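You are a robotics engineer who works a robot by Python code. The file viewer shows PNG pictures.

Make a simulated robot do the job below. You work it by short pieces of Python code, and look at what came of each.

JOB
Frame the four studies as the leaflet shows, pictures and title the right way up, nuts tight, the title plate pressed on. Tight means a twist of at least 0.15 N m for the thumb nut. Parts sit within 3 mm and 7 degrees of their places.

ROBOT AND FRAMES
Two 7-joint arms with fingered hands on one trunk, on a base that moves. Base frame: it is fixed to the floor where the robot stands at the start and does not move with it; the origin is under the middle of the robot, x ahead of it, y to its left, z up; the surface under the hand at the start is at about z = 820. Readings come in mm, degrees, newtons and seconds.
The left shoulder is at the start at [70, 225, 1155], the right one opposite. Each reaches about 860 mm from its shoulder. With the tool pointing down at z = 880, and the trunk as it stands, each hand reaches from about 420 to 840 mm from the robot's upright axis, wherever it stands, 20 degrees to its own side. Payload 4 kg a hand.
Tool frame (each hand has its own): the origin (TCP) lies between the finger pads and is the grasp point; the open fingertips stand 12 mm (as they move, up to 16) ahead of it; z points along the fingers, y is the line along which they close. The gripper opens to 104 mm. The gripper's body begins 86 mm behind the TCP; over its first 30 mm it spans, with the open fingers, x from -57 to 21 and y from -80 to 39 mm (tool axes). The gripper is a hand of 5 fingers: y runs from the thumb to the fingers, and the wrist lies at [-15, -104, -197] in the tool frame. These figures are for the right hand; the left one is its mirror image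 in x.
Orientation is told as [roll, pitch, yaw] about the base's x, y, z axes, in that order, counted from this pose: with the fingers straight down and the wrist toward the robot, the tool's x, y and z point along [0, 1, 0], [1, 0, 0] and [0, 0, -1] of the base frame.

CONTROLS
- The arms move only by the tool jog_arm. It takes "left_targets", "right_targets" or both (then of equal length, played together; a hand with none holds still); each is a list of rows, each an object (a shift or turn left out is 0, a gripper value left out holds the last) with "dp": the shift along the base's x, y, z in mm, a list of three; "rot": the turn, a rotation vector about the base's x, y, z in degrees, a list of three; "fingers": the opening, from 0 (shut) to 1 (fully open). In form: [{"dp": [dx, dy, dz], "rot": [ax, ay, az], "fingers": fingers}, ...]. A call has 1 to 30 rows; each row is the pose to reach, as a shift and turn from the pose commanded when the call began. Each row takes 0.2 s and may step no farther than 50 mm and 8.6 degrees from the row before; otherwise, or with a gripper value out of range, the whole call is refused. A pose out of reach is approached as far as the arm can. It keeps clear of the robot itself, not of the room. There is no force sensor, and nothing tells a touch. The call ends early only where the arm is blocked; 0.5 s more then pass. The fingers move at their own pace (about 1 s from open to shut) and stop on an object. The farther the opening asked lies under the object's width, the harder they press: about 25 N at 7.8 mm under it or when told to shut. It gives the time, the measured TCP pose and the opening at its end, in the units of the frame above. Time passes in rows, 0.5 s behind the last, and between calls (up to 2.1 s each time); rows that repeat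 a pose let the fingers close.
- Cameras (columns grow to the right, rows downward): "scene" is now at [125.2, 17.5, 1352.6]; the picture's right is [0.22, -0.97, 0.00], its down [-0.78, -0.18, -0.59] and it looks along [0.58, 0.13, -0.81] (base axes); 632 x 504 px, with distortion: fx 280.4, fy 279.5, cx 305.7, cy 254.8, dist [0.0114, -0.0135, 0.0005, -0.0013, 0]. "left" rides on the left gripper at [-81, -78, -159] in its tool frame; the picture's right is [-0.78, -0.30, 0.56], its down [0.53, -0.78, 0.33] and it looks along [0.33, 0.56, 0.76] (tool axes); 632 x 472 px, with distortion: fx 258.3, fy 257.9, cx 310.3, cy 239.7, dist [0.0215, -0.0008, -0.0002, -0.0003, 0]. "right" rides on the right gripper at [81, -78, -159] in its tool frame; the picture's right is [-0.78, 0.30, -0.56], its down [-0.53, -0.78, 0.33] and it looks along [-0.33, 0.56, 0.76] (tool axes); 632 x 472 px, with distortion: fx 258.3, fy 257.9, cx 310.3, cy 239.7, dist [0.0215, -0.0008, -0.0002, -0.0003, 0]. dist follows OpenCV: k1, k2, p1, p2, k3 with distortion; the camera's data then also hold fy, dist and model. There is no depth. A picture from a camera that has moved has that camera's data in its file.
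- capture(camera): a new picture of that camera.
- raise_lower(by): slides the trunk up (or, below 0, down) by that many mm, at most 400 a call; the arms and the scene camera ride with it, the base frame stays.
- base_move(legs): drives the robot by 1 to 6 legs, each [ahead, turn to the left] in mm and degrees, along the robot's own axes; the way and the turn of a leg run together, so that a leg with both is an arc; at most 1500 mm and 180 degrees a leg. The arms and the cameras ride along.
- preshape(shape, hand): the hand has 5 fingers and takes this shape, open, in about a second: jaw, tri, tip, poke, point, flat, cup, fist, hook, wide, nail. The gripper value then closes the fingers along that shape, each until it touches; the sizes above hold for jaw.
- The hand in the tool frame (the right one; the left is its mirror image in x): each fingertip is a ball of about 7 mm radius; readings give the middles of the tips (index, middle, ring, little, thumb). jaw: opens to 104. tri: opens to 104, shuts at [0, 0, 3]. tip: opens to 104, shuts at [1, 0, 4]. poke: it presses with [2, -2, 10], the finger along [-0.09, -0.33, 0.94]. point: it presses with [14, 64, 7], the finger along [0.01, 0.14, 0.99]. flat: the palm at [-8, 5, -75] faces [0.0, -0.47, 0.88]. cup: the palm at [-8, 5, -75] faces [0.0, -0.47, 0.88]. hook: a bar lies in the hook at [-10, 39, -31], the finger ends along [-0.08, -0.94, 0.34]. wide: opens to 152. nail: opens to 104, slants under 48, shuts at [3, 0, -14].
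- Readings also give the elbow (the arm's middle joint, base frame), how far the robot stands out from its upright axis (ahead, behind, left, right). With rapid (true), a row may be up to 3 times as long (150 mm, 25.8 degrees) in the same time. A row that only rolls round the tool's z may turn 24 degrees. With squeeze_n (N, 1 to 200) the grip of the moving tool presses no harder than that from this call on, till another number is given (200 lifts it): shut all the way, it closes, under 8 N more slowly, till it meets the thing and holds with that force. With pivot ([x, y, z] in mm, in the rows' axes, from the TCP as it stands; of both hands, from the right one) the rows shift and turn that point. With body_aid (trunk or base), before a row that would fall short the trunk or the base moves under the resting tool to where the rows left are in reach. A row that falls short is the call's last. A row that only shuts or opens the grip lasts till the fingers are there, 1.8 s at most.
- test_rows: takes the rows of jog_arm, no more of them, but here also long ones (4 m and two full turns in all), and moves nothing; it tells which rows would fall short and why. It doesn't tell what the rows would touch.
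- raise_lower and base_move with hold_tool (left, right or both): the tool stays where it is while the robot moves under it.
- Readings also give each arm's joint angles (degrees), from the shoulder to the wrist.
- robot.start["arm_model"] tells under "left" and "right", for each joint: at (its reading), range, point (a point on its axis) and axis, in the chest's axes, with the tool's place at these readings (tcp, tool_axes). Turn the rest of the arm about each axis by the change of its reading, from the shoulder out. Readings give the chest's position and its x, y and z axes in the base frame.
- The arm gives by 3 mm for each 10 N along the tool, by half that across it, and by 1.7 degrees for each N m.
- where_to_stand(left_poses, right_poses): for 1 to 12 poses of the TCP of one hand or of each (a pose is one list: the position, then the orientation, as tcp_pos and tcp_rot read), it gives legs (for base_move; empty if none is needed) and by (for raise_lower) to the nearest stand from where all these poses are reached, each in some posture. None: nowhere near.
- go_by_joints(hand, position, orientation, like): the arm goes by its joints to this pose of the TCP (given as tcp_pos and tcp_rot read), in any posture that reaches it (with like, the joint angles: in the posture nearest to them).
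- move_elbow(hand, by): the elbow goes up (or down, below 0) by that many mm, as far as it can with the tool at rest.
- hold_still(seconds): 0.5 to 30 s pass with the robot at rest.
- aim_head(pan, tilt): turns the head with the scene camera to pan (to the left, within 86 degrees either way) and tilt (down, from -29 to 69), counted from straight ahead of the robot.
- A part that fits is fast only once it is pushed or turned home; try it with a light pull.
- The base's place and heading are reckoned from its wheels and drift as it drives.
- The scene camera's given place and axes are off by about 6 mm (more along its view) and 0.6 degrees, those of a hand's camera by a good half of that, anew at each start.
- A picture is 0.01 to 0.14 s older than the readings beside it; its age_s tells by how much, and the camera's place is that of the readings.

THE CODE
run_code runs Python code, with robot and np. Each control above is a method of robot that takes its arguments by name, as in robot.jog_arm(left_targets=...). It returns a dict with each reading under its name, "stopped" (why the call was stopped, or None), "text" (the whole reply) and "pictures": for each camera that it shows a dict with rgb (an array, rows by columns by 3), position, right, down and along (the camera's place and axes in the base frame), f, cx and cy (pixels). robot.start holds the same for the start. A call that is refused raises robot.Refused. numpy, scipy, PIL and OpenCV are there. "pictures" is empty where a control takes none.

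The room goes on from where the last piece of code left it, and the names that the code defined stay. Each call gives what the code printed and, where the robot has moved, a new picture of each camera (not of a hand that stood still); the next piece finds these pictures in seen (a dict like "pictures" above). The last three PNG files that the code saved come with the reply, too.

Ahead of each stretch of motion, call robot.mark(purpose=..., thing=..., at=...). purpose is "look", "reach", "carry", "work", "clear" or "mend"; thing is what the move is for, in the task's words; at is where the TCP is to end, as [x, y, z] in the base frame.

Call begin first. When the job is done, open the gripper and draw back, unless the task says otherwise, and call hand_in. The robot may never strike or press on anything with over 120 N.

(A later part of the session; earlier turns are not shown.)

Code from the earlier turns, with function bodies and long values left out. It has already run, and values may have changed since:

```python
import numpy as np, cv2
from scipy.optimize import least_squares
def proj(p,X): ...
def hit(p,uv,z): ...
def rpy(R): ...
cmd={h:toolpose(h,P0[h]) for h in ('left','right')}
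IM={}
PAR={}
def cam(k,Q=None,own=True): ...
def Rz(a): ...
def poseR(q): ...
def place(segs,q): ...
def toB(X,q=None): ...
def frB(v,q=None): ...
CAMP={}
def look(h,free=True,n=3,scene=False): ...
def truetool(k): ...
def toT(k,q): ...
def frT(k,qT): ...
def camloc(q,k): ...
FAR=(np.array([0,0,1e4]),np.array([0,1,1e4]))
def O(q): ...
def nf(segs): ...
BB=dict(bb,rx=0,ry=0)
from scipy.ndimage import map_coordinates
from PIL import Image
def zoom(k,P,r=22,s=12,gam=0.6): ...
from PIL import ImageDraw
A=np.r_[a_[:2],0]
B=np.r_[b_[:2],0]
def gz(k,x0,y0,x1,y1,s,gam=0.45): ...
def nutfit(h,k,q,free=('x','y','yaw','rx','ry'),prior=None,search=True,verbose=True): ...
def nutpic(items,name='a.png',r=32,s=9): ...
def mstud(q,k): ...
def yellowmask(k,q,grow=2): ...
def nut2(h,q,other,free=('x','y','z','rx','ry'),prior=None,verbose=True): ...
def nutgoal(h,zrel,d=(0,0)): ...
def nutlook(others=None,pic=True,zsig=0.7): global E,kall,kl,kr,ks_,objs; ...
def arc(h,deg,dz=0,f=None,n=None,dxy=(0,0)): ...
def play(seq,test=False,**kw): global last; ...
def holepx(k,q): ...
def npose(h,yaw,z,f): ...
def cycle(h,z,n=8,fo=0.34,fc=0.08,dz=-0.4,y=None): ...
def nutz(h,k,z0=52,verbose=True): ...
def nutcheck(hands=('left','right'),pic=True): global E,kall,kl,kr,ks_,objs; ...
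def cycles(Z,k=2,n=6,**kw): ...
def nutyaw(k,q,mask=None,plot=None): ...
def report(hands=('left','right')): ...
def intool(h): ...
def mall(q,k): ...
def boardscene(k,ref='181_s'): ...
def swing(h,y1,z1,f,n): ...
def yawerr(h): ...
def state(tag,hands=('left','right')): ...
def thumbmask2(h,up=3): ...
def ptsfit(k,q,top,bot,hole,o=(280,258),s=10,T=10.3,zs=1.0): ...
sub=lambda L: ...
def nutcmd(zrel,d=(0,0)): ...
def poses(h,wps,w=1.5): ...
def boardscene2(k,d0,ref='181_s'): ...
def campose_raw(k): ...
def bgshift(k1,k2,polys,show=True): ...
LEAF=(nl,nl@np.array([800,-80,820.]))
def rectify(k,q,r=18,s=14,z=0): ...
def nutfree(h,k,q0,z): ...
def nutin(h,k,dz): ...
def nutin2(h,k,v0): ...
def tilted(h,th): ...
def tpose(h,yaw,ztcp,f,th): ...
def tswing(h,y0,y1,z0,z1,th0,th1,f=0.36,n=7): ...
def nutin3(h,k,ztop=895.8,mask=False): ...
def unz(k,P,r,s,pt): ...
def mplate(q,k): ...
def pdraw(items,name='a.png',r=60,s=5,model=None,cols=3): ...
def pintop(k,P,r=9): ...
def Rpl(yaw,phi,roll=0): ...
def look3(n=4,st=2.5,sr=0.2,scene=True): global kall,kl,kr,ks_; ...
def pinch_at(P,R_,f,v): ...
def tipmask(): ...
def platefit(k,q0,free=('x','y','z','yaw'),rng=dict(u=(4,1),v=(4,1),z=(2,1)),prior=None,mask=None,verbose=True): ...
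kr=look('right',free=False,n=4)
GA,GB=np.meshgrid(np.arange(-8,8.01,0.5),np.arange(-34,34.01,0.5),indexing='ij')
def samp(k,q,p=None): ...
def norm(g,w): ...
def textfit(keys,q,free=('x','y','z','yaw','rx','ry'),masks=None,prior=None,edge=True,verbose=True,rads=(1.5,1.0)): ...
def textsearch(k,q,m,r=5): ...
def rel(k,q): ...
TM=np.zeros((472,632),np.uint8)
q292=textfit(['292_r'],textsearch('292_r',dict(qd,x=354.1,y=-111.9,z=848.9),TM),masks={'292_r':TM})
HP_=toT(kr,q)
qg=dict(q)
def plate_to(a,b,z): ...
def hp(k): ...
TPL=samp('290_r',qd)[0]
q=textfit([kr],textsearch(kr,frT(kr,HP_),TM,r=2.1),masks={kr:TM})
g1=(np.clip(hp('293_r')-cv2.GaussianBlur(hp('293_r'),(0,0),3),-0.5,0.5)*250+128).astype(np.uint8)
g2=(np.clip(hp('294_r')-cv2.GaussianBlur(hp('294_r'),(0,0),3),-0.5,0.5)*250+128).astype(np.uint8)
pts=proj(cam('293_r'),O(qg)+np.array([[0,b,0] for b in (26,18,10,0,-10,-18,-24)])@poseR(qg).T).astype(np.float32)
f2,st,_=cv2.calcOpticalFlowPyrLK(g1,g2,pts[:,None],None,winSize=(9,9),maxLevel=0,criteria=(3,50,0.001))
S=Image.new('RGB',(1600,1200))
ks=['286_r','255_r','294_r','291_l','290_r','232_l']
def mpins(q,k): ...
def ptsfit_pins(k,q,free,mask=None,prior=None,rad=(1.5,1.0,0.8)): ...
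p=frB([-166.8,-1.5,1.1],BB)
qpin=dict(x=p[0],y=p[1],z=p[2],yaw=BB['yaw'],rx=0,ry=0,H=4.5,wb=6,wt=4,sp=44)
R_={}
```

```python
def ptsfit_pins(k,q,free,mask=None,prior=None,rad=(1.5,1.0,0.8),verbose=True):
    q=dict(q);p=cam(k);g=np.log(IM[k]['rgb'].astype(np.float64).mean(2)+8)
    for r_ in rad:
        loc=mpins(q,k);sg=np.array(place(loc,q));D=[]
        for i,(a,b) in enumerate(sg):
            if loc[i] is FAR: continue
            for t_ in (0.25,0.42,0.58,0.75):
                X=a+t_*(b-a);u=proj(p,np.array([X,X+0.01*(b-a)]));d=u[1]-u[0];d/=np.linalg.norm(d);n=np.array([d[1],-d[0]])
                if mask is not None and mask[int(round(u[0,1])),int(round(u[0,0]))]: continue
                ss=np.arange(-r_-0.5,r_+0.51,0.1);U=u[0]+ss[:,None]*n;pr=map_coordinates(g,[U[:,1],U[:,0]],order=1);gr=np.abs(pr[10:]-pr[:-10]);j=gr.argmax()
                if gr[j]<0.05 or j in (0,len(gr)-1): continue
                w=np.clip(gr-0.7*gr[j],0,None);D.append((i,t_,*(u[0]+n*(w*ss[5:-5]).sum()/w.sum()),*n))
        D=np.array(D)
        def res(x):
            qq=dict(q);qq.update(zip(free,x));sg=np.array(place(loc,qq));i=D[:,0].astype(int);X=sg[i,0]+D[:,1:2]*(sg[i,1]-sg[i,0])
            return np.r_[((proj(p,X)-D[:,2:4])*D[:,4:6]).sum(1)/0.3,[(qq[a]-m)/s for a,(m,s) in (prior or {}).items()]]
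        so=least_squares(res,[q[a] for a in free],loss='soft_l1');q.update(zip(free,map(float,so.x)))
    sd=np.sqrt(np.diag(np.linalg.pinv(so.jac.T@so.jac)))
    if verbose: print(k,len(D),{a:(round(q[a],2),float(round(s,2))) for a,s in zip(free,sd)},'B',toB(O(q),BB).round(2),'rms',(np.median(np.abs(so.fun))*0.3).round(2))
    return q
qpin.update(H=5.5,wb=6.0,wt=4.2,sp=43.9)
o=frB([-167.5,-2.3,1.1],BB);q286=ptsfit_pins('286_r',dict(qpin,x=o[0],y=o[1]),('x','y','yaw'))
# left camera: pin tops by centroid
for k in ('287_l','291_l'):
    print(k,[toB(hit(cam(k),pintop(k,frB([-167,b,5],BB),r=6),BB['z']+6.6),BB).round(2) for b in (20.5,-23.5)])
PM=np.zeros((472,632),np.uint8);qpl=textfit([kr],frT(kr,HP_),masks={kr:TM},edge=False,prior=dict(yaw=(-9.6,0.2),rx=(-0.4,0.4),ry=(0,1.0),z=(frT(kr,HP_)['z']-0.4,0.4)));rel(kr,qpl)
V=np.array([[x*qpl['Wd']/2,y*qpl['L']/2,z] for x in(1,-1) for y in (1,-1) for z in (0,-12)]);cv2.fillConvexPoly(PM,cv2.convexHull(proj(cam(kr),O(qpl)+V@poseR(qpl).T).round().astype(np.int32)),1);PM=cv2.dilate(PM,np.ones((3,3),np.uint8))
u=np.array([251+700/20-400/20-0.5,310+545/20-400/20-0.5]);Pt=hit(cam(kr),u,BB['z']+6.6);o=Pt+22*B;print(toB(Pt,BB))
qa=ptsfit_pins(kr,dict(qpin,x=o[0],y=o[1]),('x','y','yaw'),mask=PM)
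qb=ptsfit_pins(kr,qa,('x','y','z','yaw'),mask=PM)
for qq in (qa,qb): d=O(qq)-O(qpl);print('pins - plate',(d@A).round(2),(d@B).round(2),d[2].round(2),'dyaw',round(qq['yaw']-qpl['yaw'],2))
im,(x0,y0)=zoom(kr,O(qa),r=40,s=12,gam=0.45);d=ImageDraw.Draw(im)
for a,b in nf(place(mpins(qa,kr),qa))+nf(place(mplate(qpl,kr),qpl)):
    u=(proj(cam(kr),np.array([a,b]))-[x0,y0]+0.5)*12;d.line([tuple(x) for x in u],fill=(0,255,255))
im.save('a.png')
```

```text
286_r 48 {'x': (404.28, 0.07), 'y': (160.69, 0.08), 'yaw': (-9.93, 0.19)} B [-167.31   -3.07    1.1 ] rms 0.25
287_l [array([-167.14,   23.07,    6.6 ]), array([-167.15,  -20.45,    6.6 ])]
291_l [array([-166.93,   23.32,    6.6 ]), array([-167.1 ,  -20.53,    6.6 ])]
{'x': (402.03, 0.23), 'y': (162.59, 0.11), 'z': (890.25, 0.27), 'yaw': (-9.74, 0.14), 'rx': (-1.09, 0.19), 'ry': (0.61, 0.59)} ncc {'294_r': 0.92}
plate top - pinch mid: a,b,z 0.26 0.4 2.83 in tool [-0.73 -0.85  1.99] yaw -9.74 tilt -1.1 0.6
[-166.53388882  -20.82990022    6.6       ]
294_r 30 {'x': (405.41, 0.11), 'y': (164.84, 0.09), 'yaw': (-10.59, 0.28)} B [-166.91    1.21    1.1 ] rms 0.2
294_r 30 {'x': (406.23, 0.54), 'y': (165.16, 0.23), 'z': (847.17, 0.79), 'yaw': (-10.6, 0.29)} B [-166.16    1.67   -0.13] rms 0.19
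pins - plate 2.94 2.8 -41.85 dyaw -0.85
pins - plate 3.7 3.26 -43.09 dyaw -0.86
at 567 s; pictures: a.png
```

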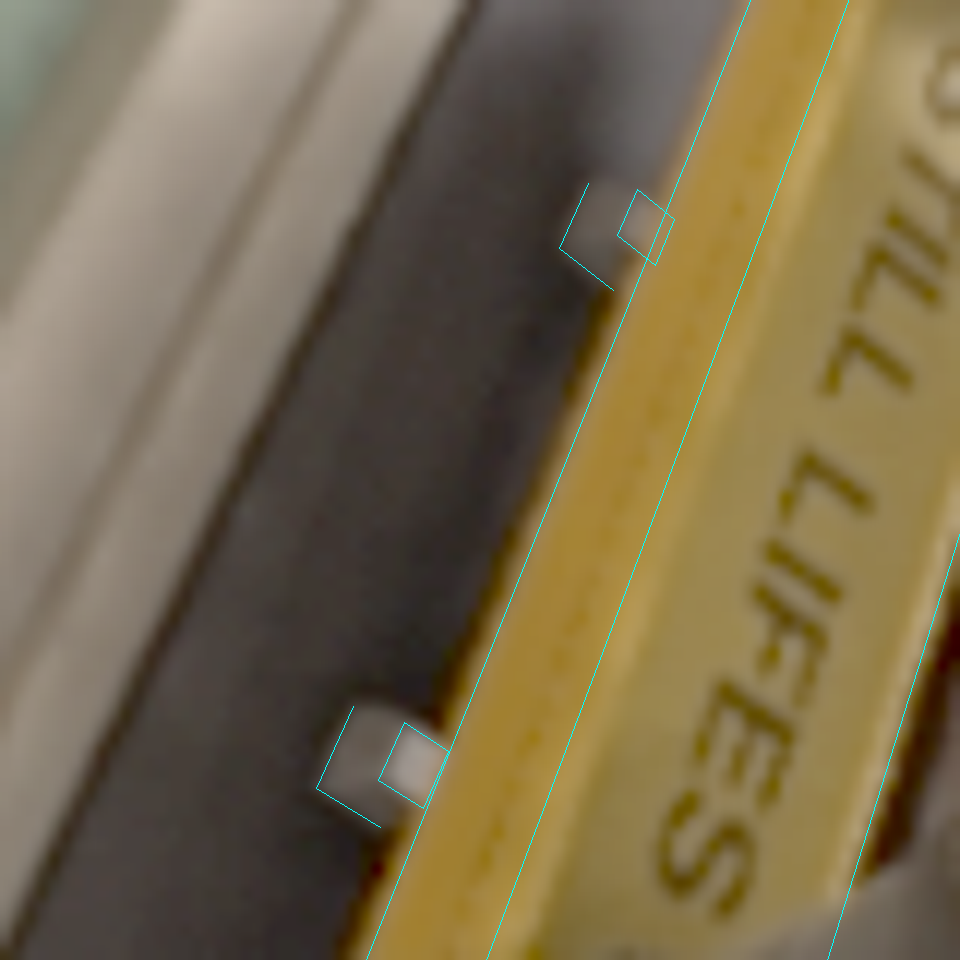

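```python
pl_=[([(2,165),(35,118),(168,135),(168,245),(2,245)],LEAF),([(140,280),(170,230),(215,350),(320,370),(320,430),(170,470)],842),([(330,190),(430,240),(380,270),(330,260)],870),([(420,150),(500,80),(630,170),(520,235)],250),([(145,100),(190,95),(190,130),(145,135)],840)]
x=bgshift('291_l','295_l',pl_)
pl291=cam('291_l');IM['295x_l']=dict(IM['291_l'],rgb=IM['295_l']['rgb']);IM['295x_l'].pop('_hp64',None)
for b in 'tr':
    for i in range(3): PAR[f'295x_l{b}{i}']=PAR[f'291_l{b}{i}']
print(toB(pl291['position'],BB))
LM=np.ones((472,632),np.uint8);cv2.fillPoly(LM,[np.array([(329,133),(336,131),(351,156),(350,164),(343,162)],np.int32)],0)
o=frB([-167.05-3.2,1.3-3.0,1.1+42.3],BB);qL=dict(qpl,x=o[0],y=o[1],z=o[2],yaw=-9.45,Wd=24,L=80,T=12)
im,(x0,y0)=zoom('295x_l',O(qL)+20*B,r=30,s=16,gam=0.7);d=ImageDraw.Draw(im)
for a,b in nf(place(mplate(qL,'295x_l'),qL)):
    u=(proj(cam('295x_l'),np.array([a,b]))-[x0,y0]+0.5)*16;d.line([tuple(x) for x in u],fill=(0,255,255))
for e,c in ((A,(0,255,0)),(B,(0,0,255)),(np.array([0,0,1.]),(255,0,0))):
    P_=O(qL)+40*B+12*A;u=(proj(cam('295x_l'),np.array([P_,P_+5*e]))-[x0,y0]+0.5)*16;d.line([tuple(x) for x in u],fill=c,width=2)
im.save('a.png')
T_=TPL-TPL.min();Image.fromarray((T_/T_.max()*255).astype(np.uint8)[::-1,::-1]).resize((137*8,33*8),Image.BICUBIC).save('b.png')
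w=np.clip(-norm(TPL,np.ones_like(TPL))-0.5,0,None);print('text rows',GA[:,0][w.sum(1)>3][[0,-1]],'cols',GB[0][w.sum(0)>1][[0,-1]])
```

```text
291_l -> 295_l n 141 dt [-0.1   0.45 -0.06] drot [-0.005 -0.005  0.003] sd [0.011 0.009 0.017 0.002 0.003 0.001] mad 0.027
[-173.93886063  253.29654994  246.50787167]
text rows [-3.5  4. ] cols [-29.5  30. ]
at 567 s; pictures: a.png, b.png
```

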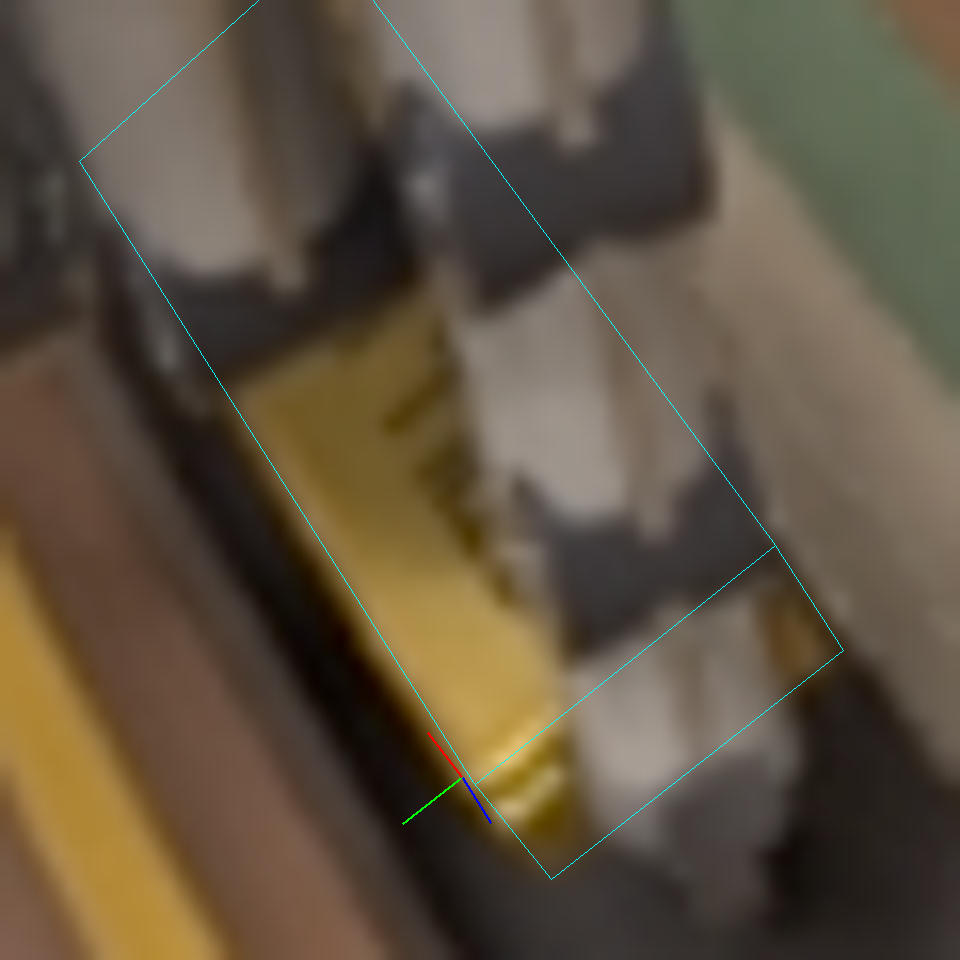

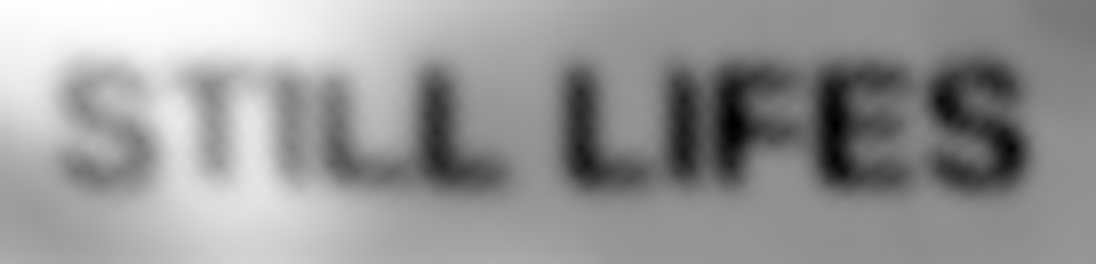

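```python
p0,Rg=cmd['right'];Rn=Rz(-0.4)@Rg;sh=2.6*A+3.2*B
K_h=dict(r=kr,l='295x_l');Q_h=dict(qpl)
robot.mark(purpose='carry',thing='title plate onto its two pins',at=(p0+sh+[0,0,-30]).round(1).tolist())
play({'right':[(p0+sh*0.6+[0,0,-5],Rn,0),(p0+sh+[0,0,-13],Rn,0),(p0+sh+[0,0,-19],Rn,0),(p0+sh+[0,0,-22],Rn,0)]})
kr=look('right',free=False,n=6,scene=True);kl=look('left',free=False,n=6)
x=bgshift('291_l',kl,pl_)
S=Image.new('RGB',(1700,1000));S.paste(gz(kr,225,220,345,372,6,0.5),(0,0));S.paste(gz(kl,300,85,420,210,8,0.6),(730,0));S.save('a.png')
```

```text
right cmd [403.1 164.6 869.1] [-12.   0.  80.] read [402.6, 166.9, 870.2] [-12.0, -0.2, 80.0] grip 91.9 t 568.2
296_r tool [403.33 166.06 870.94] [-11.97  -0.03  80.01] cmd-meas [-0.26 -1.42 -1.86] [-0.03 -0.03 -0.01] tips [[1.1, 44.7, 6.5], [-9.2, -3.4, -58.8], [-24.6, -4.1, -65.7], [-36.9, -5.3, -71.0], [-0.2, -46.3, 4.5]] w 91.9
297_l tool [509.69 323.75 939.93] [  0.24   0.01 -99.95] cmd-meas [ 0.31 -5.75  0.07] [ 0.03  0.24 -0.05] tips [[-6.3, 25.7, 4.0], [11.2, 25.8, 3.9], [27.4, 27.2, 1.0], [43.2, 28.6, -13.1], [0.5, -27.0, 3.3]] w 37.5
291_l -> 297_l n 141 dt [-0.21  0.07  0.11] drot [-0.005 -0.012 -0.001] sd [0.012 0.01  0.019 0.002 0.003 0.001] mad 0.03
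at 568 s; pictures: scene, right, a.png
```

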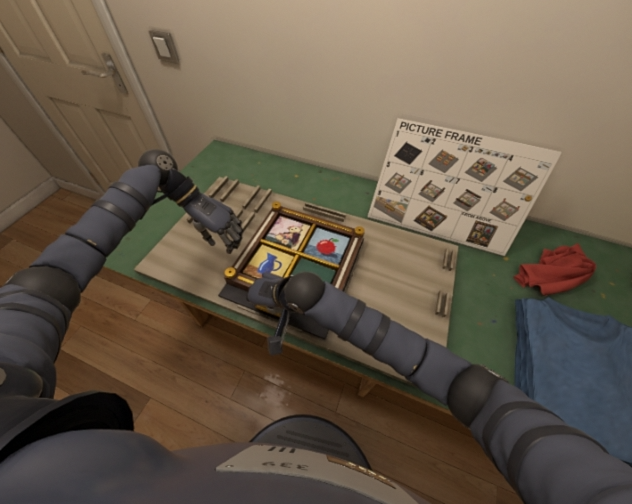

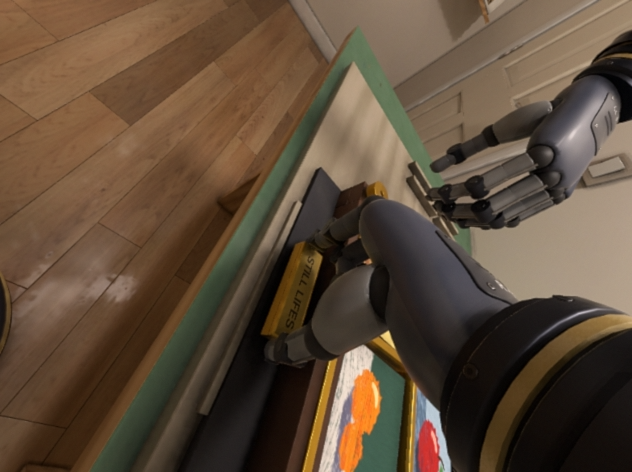

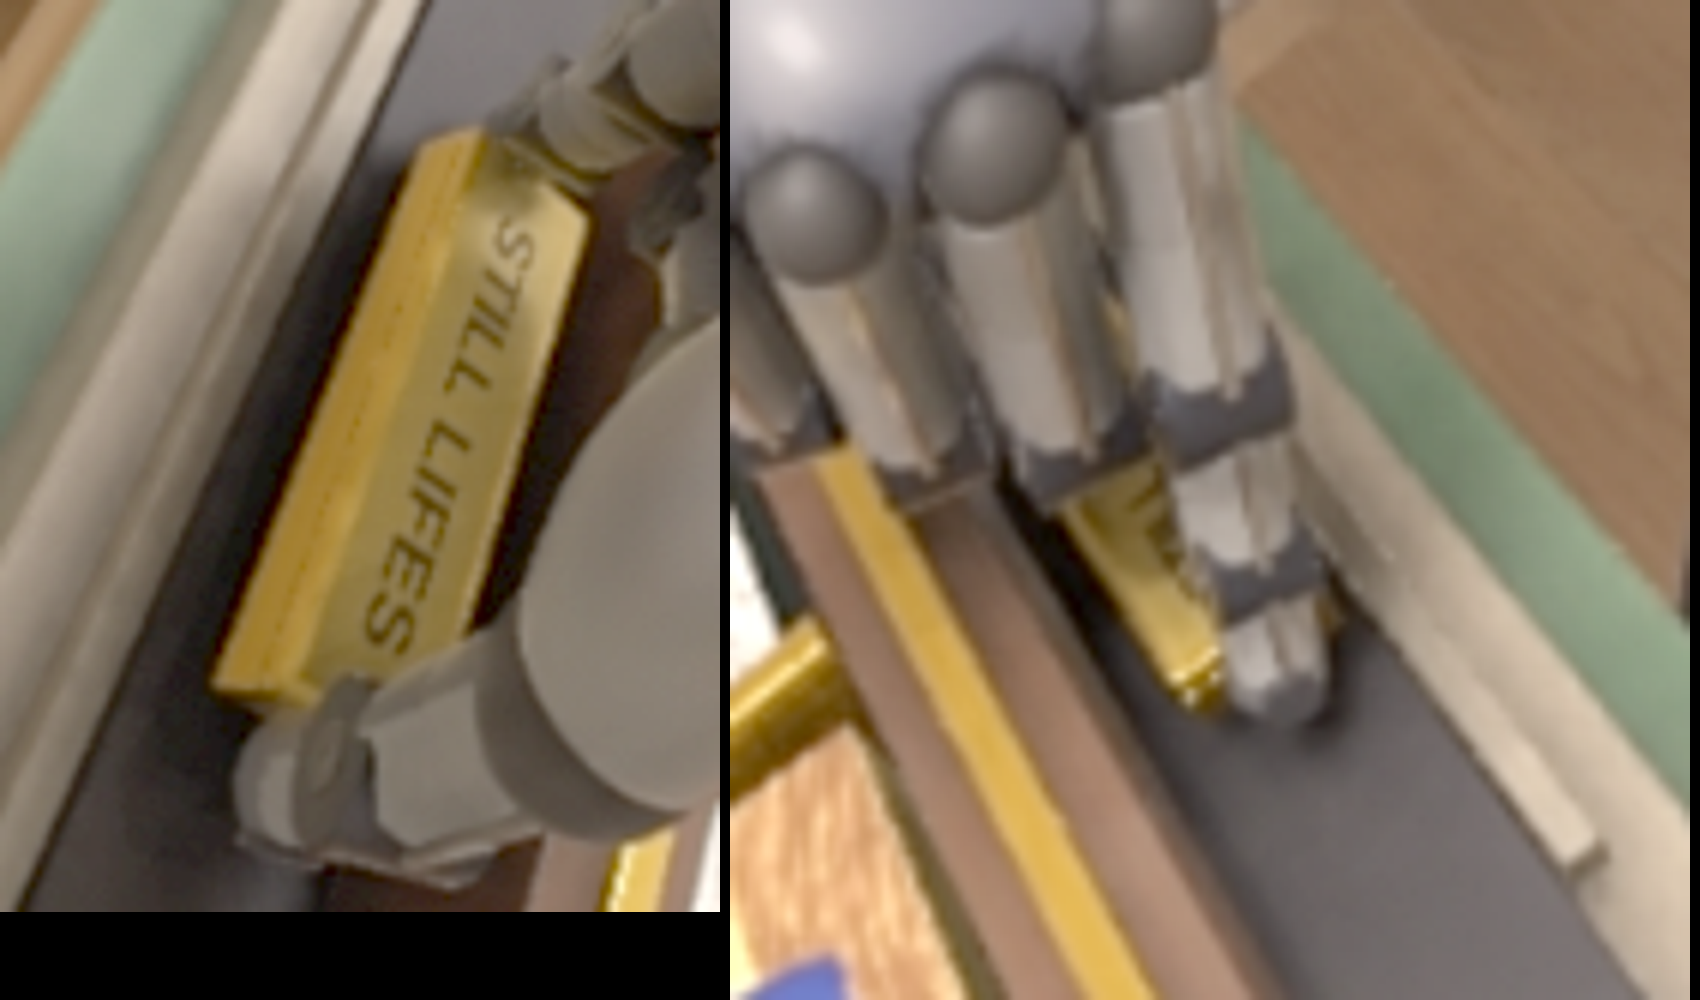

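```python
def planereg(k1,k2,regs,verbose=True):
    # photometric registration of k2's camera to k1's frame over planar patches
    p1=cam(k1);g1=hp(k1);g2=hp(k2);X=[];G=[];ID=[]
    f=lambda g:cv2.GaussianBlur(g,(0,0),0.5)-cv2.GaussianBlur(g,(0,0),4)
    g1=f(g1);g2=f(g2)
    for i,(poly,z) in enumerate(regs):
        m=np.zeros(g1.shape,np.uint8);cv2.fillPoly(m,[np.array(poly,np.int32)],1);yy,xx=np.nonzero(m);X.append(hit(p1,np.c_[xx,yy].astype(float),z));G.append(g1[yy,xx]);ID.append(np.full(len(xx),i))
    X=np.concatenate(X);G=np.concatenate(G);ID=np.concatenate(ID);nm=[f'{k2}{b}{i}' for b in 'tr' for i in range(3)];t0=truetool(k2)[0]
    base=np.array([PAR.get(f'{k1}{b}{i}',0) for b in 'tr' for i in range(3)])
    def res(x):
        Q=dict(PAR);Q.update(zip(nm,x));u=proj(cam(k2,Q),X);ok=(u[:,0]>2)&(u[:,0]<629)&(u[:,1]>2)&(u[:,1]<469)
        return np.r_[(map_coordinates(g2,[u[:,1],u[:,0]],order=1,mode='nearest')-G)*ok/0.08,(x-base)/[1.5,1.5,1.5,0.3,0.3,0.3]]
    so=least_squares(res,base+1e-3,loss='soft_l1',diff_step=None);PAR.update(zip(nm,so.x));CAMP.pop(k2,None)
    if verbose: print(k2,so.x.round(2),'mad',np.median(np.abs(so.fun)).round(2),'tool moved a,b,z',[(round(float((truetool(k2)[0]-truetool(k1)[0])@e),2)) for e in (A,B,np.array([0,0,1.]))],'dyaw',(rpy(truetool(k2)[1])-rpy(truetool(k1)[1])).round(2))
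regs=[([(326,368),(352,356),(378,372),(372,440),(300,440)],847.3+19),([(400,395),(428,405),(428,440),(396,440)],847.3+19),([(60,120),(200,30),(280,20),(200,190),(120,320),(40,400),(20,200)],0),([(182,395),(196,370),(208,378),(198,410)],847.5),([(276,215),(286,200),(296,208),(284,228)],847.5),([(296,185),(308,170),(332,192),(326,200)],848.4),([(335,80),(345,66),(358,85),(345,92)],839.1),([(240,250),(285,160),(296,170),(250,258)],839.1)]
planereg('294_r',kr,regs)
q2=textfit([kr],frT(kr,toT('294_r',qpl)),masks={kr:TM},edge=False,prior=dict(yaw=(qpl['yaw']-0.4,0.2),rx=(-0.4,0.4),ry=(0,1.0),z=(frT(kr,toT('294_r',qpl))['z'],0.3)));rel(kr,q2)
for qq in (qa,qb): d=O(qq)-O(q2);print('pins - plate',(d@A).round(2),(d@B).round(2),d[2].round(2),'dyaw',round(qq['yaw']-q2['yaw'],2))
def leftview(k,zt,da=0,db=0,name='a.png'):
    kx=k.replace('_','x_');IM[kx]=dict(IM['291_l'],rgb=IM[k]['rgb']);IM[kx].pop('_hp64',None)
    for b in 'tr':
        for i in range(3): PAR[f'{kx}{b}{i}']=PAR[f'291_l{b}{i}']
    o=frB([-167.05+da,0.5+db,1.1+zt],BB);qL=dict(qpl,x=o[0],y=o[1],z=o[2],yaw=-10,rx=0,ry=0,Wd=24,L=80,T=12)
    im,(x0,y0)=zoom(kx,O(qL)+25*B,r=25,s=18,gam=0.7);d=ImageDraw.Draw(im)
    for a,b in nf(place(mplate(qL,kx),qL)):
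        u=(proj(cam(kx),np.array([a,b]))-[x0,y0]+0.5)*18;d.line([tuple(x) for x in u],fill=(0,255,255))
    im.save(name)
leftview(kl,20.5)
```

```text
296_r [ 0.34 -0.42 -2.13  0.23 -0.02  0.01] mad 0.05 tool moved a,b,z [2.14, 3.04, -22.96] dyaw [-0.27 -0.24 -0.34]
{'x': (404.18, 0.2), 'y': (165.4, 0.09), 'z': (867.45, 0.23), 'yaw': (-9.75, 0.14), 'rx': (-1.48, 0.17), 'ry': (0.57, 0.59)} ncc {'296_r': 0.91}
plate top - pinch mid: a,b,z -0.09 0.03 3.84 in tool [-0.26 -0.75  1.73] yaw -9.75 tilt -1.5 0.6
pins - plate 1.31 -0.35 -19.05 dyaw -0.84
pins - plate 2.06 0.11 -20.28 dyaw -0.86
at 568 s; pictures: a.png
```

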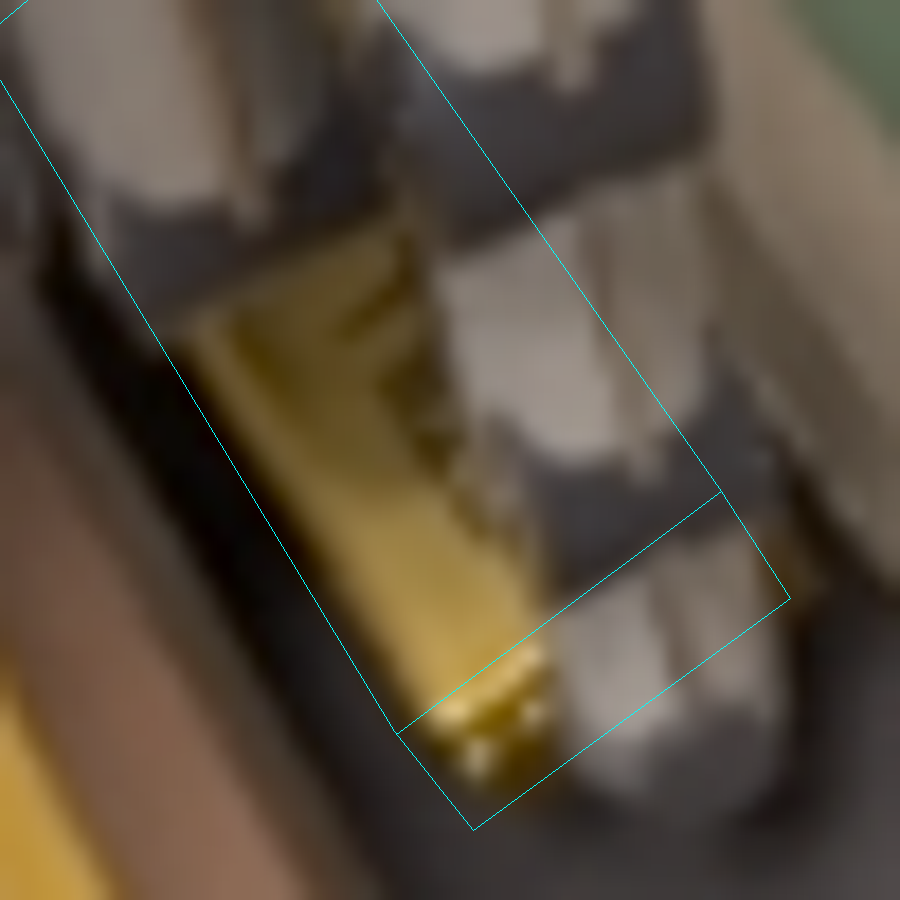

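```python
p0,Rg=cmd['right'];Rn=Rz(-0.7)@Rg;sh=1.4*A-0.1*B
play({'right':[(p0+sh+[0,0,0],Rn,0),(p0+sh+[0,0,-1.5],Rn,0),(p0+sh+[0,0,-4],Rn,0),(p0+sh+[0,0,-6],Rn,0),(p0+sh+[0,0,-7.5],Rn,0)]})
kp=kr;qprev=dict(q2)
def pcheck(kp,qprev,zt=None,hold=True):
    global kr,kl
    kr=look('right',free=False,n=6,scene=True);kl=look('left',free=False,n=6)
    planereg('294_r',kr,regs)
    q0=frT(kr,toT(kp,qprev)) if hold else qprev
    q=textfit([kr],textsearch(kr,q0,TM,r=2.1),masks={kr:TM},edge=False,prior=dict(yaw=(-10.4,0.3),ry=(0,2.0)));rel(kr,q)
    d=O(qa)-O(q);print('pins - plate',(d@A).round(2),(d@B).round(2),d[2].round(2))
    leftview(kl,zt or 12,name='b.png');pdraw([(kr,q)],r=75,s=6)
    return q
q3=pcheck(kp,qprev)
```

```text
right cmd [404.4 164.3 861.6] [-12.    0.   79.3] read [405.6, 165.7, 862.1] [-12.0, 0.0, 79.5] grip 92.1 t 569.7
298_r tool [404.89 164.83 862.39] [-11.97   0.02  79.53] cmd-meas [-0.45 -0.53 -0.8 ] [ 0.01 -0.03 -0.23] tips [[-0.2, 46.3, 5.9], [-9.2, -3.4, -58.8], [-24.6, -4.1, -65.7], [-36.9, -5.3, -71.0], [-0.2, -46.3, 4.5]] w 92.1
299_l tool [509.52 322.6  939.05] [  0.24   0.06 -99.94] cmd-meas [ 0.48 -4.6   0.95] [-0.02  0.24 -0.06] tips [[-6.3, 25.7, 4.0], [11.2, 25.8, 3.9], [27.4, 27.2, 1.0], [43.2, 28.6, -13.1], [0.5, -27.0, 3.3]] w 37.5
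298_r [ 1.34  0.48 -1.19  0.23  0.04 -0.01] mad 0.05 tool moved a,b,z [4.6, 3.12, -30.69] dyaw [-0.22 -0.19 -0.83]
{'x': (406.59, 0.43), 'y': (165.01, 0.18), 'z': (860.65, 0.49), 'yaw': (-10.48, 0.25), 'rx': (-1.01, 0.32), 'ry': (1.73, 0.66)} ncc {'298_r': 0.9}
plate top - pinch mid: a,b,z -0.67 -0.8 4.34 in tool [-0.44 -0.79  0.81] yaw -10.48 tilt -1.0 1.7
pins - plate -1.13 -0.38 -12.25
at 570 s; pictures: scene, right, b.png, a.png
```

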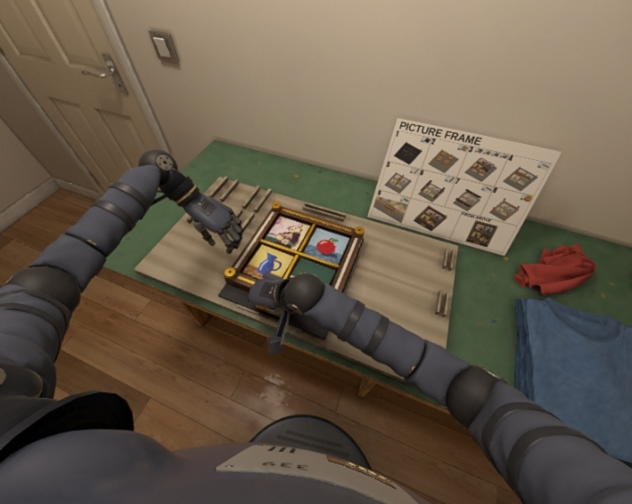

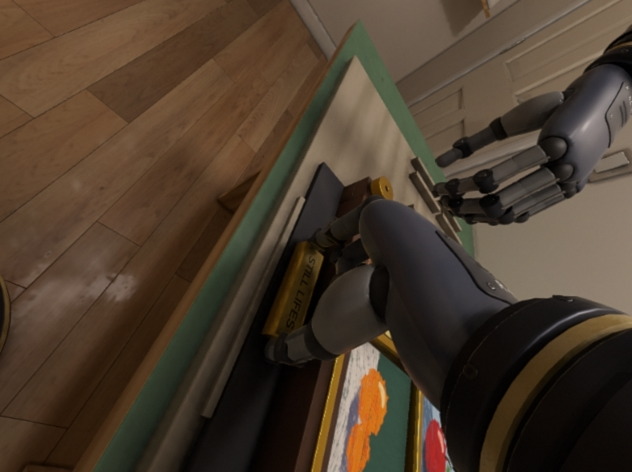

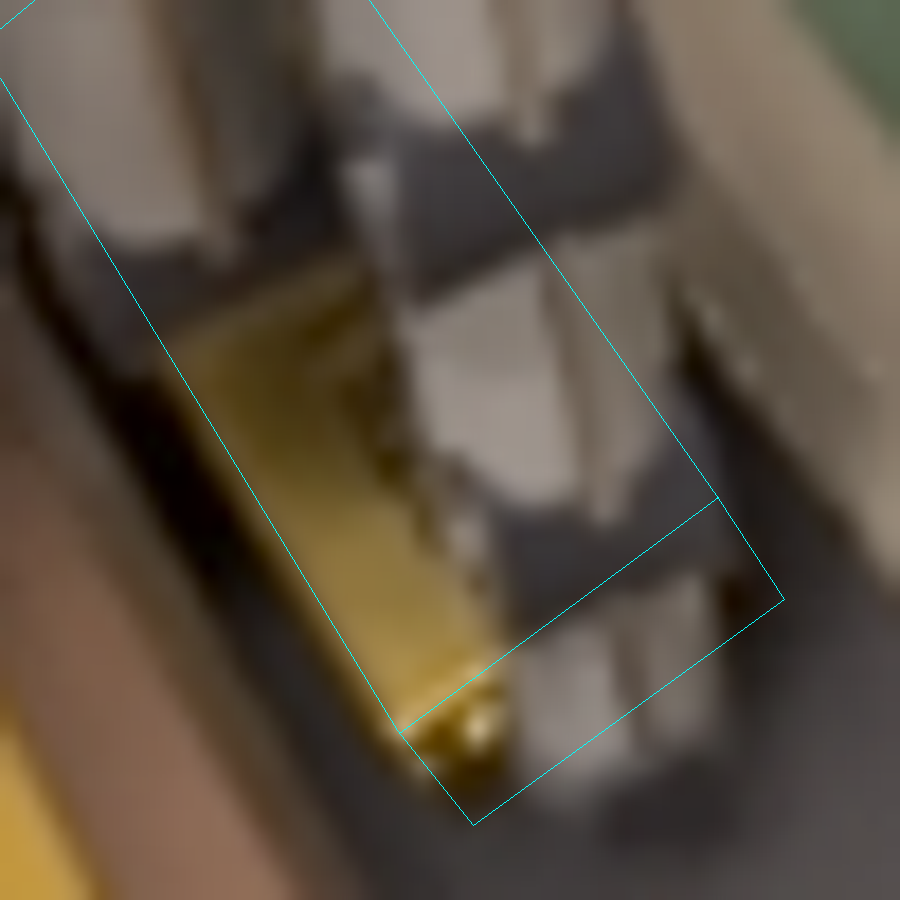

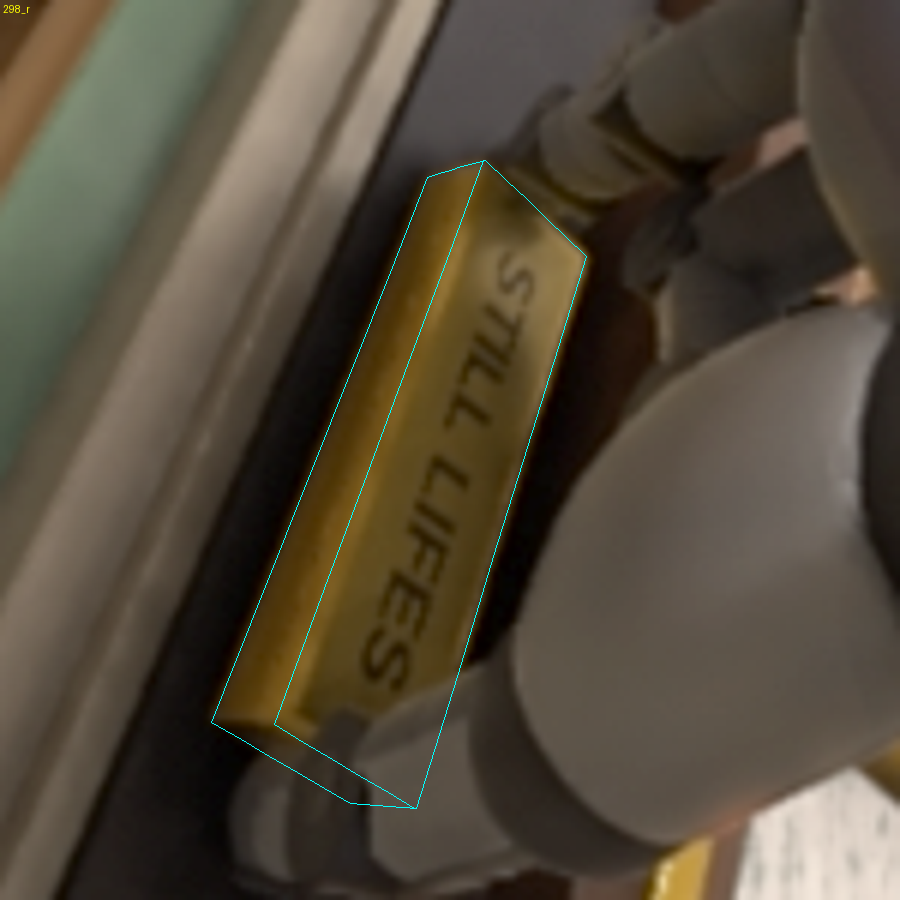

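```python
p0,Rg=cmd['right'];P_seat=p0.copy()
robot.mark(purpose='work',thing='press the title plate onto its pins',at=(p0+[0,0,-2]).round(1).tolist())
play({'right':[(p0+[0,0,-1],Rg,0),(p0+[0,0,-3],Rg,0),(p0+[0,0,-6],Rg,0),(p0+[0,0,-9],Rg,0),(p0+[0,0,-11],Rg,0)]},squeeze_n=24)
q4=pcheck(kr,q3)
```

```text
right cmd [404.4 164.3 850.6] [-12.    0.   79.3] read [404.6, 167.9, 860.8] [-12.2, -0.6, 79.6] grip 88.0 t 570.9
300_r tool [404.66 166.2  859.39] [-12.18  -0.62  79.56] cmd-meas [-0.22 -1.9  -8.8 ] [-0.58  0.3  -0.26] tips [[-0.1, 42.7, 6.0], [-9.2, -3.4, -58.8], [-24.5, -4.3, -65.8], [-36.9, -6.2, -69.6], [-1.6, -46.7, 4.2]] w 88.0
301_l tool [508.62 322.07 939.98] [  0.31   0.19 -99.98] cmd-meas [ 1.38 -4.07  0.02] [-0.13  0.34 -0.02] tips [[-6.3, 25.7, 4.0], [11.2, 25.8, 3.9], [27.4, 27.2, 1.0], [43.2, 28.6, -13.1], [0.5, -27.0, 3.3]] w 37.5
300_r [ 1.54  0.16 -0.37  0.16  0.07 -0.03] mad 0.05 tool moved a,b,z [4.38, 3.89, -33.02] dyaw [-0.41 -0.75 -0.83]
{'x': (406.5, 0.43), 'y': (164.95, 0.19), 'z': (859.54, 0.49), 'yaw': (-10.43, 0.25), 'rx': (0.11, 0.33), 'ry': (0.44, 0.7)} ncc {'300_r': 0.9}
plate top - pinch mid: a,b,z -1.14 0.33 5.35 in tool [-0.85 -1.61 -0.36] yaw -10.43 tilt 0.1 0.4
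pins - plate -1.06 -0.31 -11.14
at 571 s; pictures: scene, right, b.png, a.png
```

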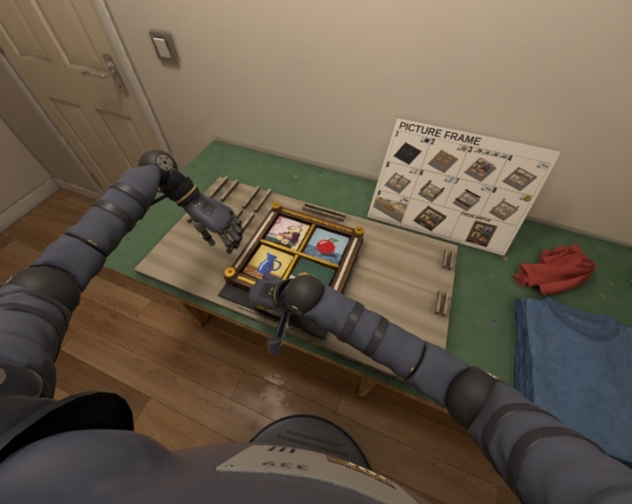

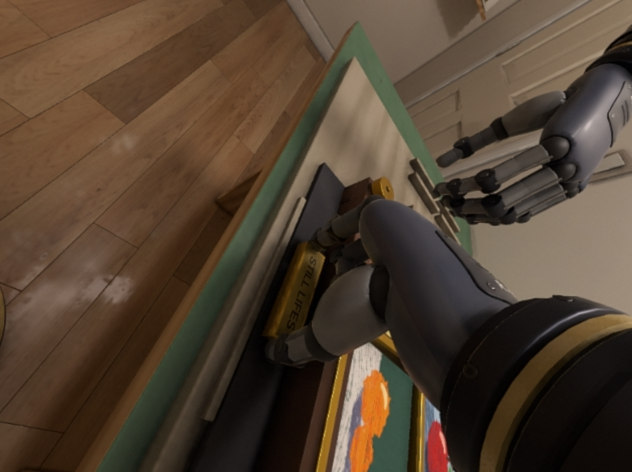

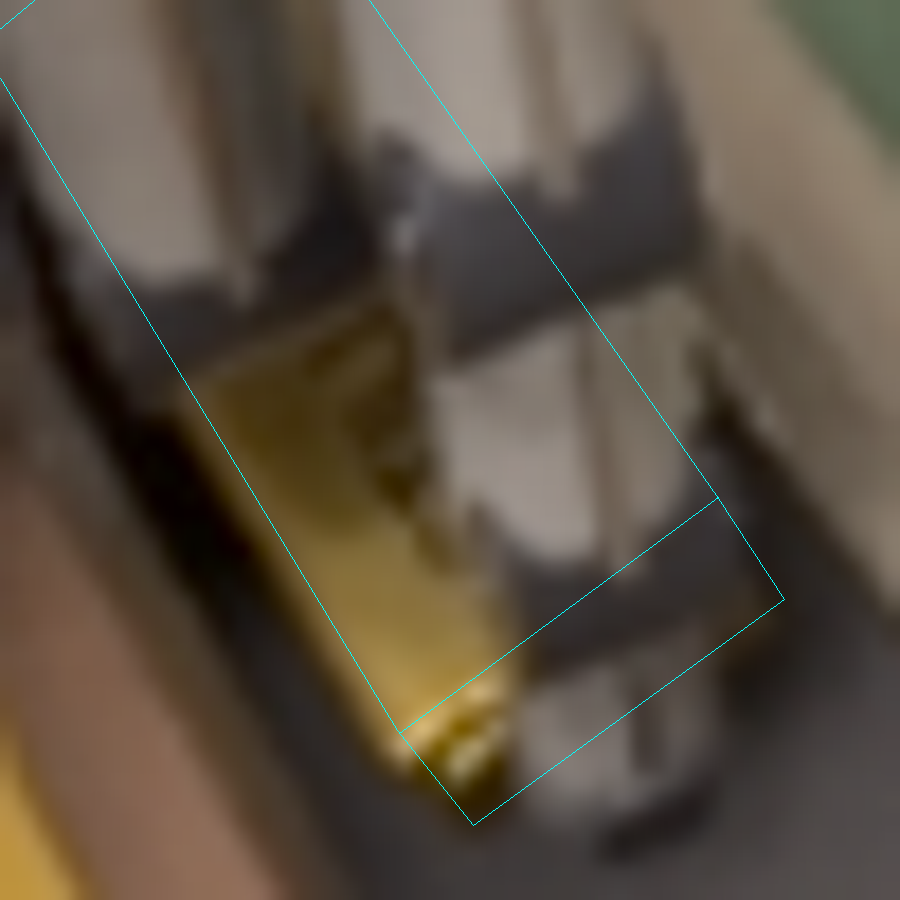

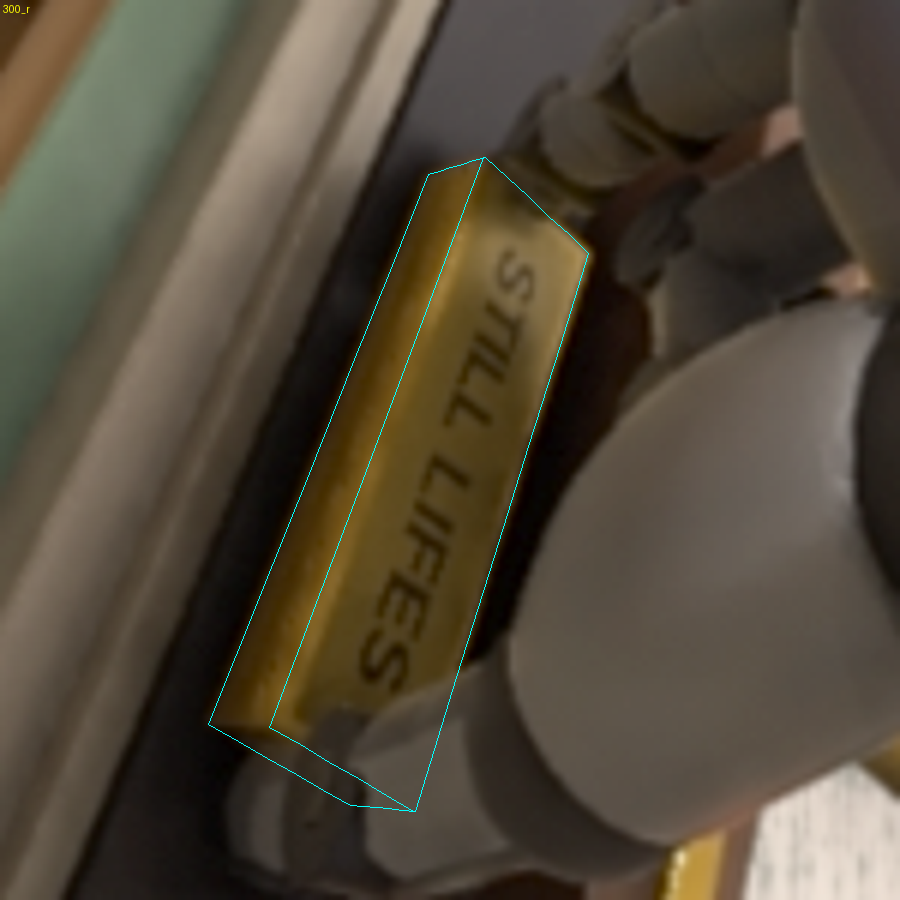

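```python
Rg=cmd['right'][1]
robot.mark(purpose='work',thing='light pull on the title plate',at=(P_seat+[0,0,2]).round(1).tolist())
play({'right':[(P_seat+[0,0,-5],Rg,0),(P_seat+[0,0,-0.5],Rg,0),(P_seat+[0,0,1.8],Rg,0)]})
q5=pcheck(kr,q4,hold=False)
```

```text
right cmd [404.4 164.3 863.4] [-12.    0.   79.3] read [405.6, 167.5, 863.5] [-12.0, -0.1, 79.5] grip 88.3 t 571.9
302_r tool [406.28 166.28 863.02] [-11.98  -0.13  79.44] cmd-meas [-1.84 -1.98  0.37] [-0.14  0.01 -0.14] tips [[0.0, 43.2, 6.1], [-9.2, -3.4, -58.8], [-24.5, -4.3, -65.8], [-36.9, -6.2, -69.6], [-0.2, -44.8, 3.9]] w 88.3
303_l tool [509.56 323.14 938.2 ] [  0.25   0.03 -99.92] cmd-meas [ 0.44 -5.14  1.8 ] [ 0.01  0.25 -0.08] tips [[-6.3, 25.7, 4.0], [11.2, 25.8, 3.9], [27.4, 27.2, 1.0], [43.2, 28.6, -13.1], [0.5, -27.0, 3.3]] w 37.5
302_r [ 0.44 -0.29 -0.64  0.11  0.09  0.08] mad 0.05 tool moved a,b,z [4.77, 3.71, -29.76] dyaw [-0.2  -0.21 -0.83]
{'x': (406.62, 0.43), 'y': (164.89, 0.18), 'z': (862.31, 0.49), 'yaw': (-10.45, 0.25), 'rx': (-0.68, 0.33), 'ry': (1.44, 0.68)} ncc {'302_r': 0.9}
plate top - pinch mid: a,b,z -0.65 -0.7 4.9 in tool [-0.48 -1.49  0.07] yaw -10.45 tilt -0.7 1.4
pins - plate -1.18 -0.26 -13.91
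at 572 s; pictures: scene, right, b.png, a.png
```

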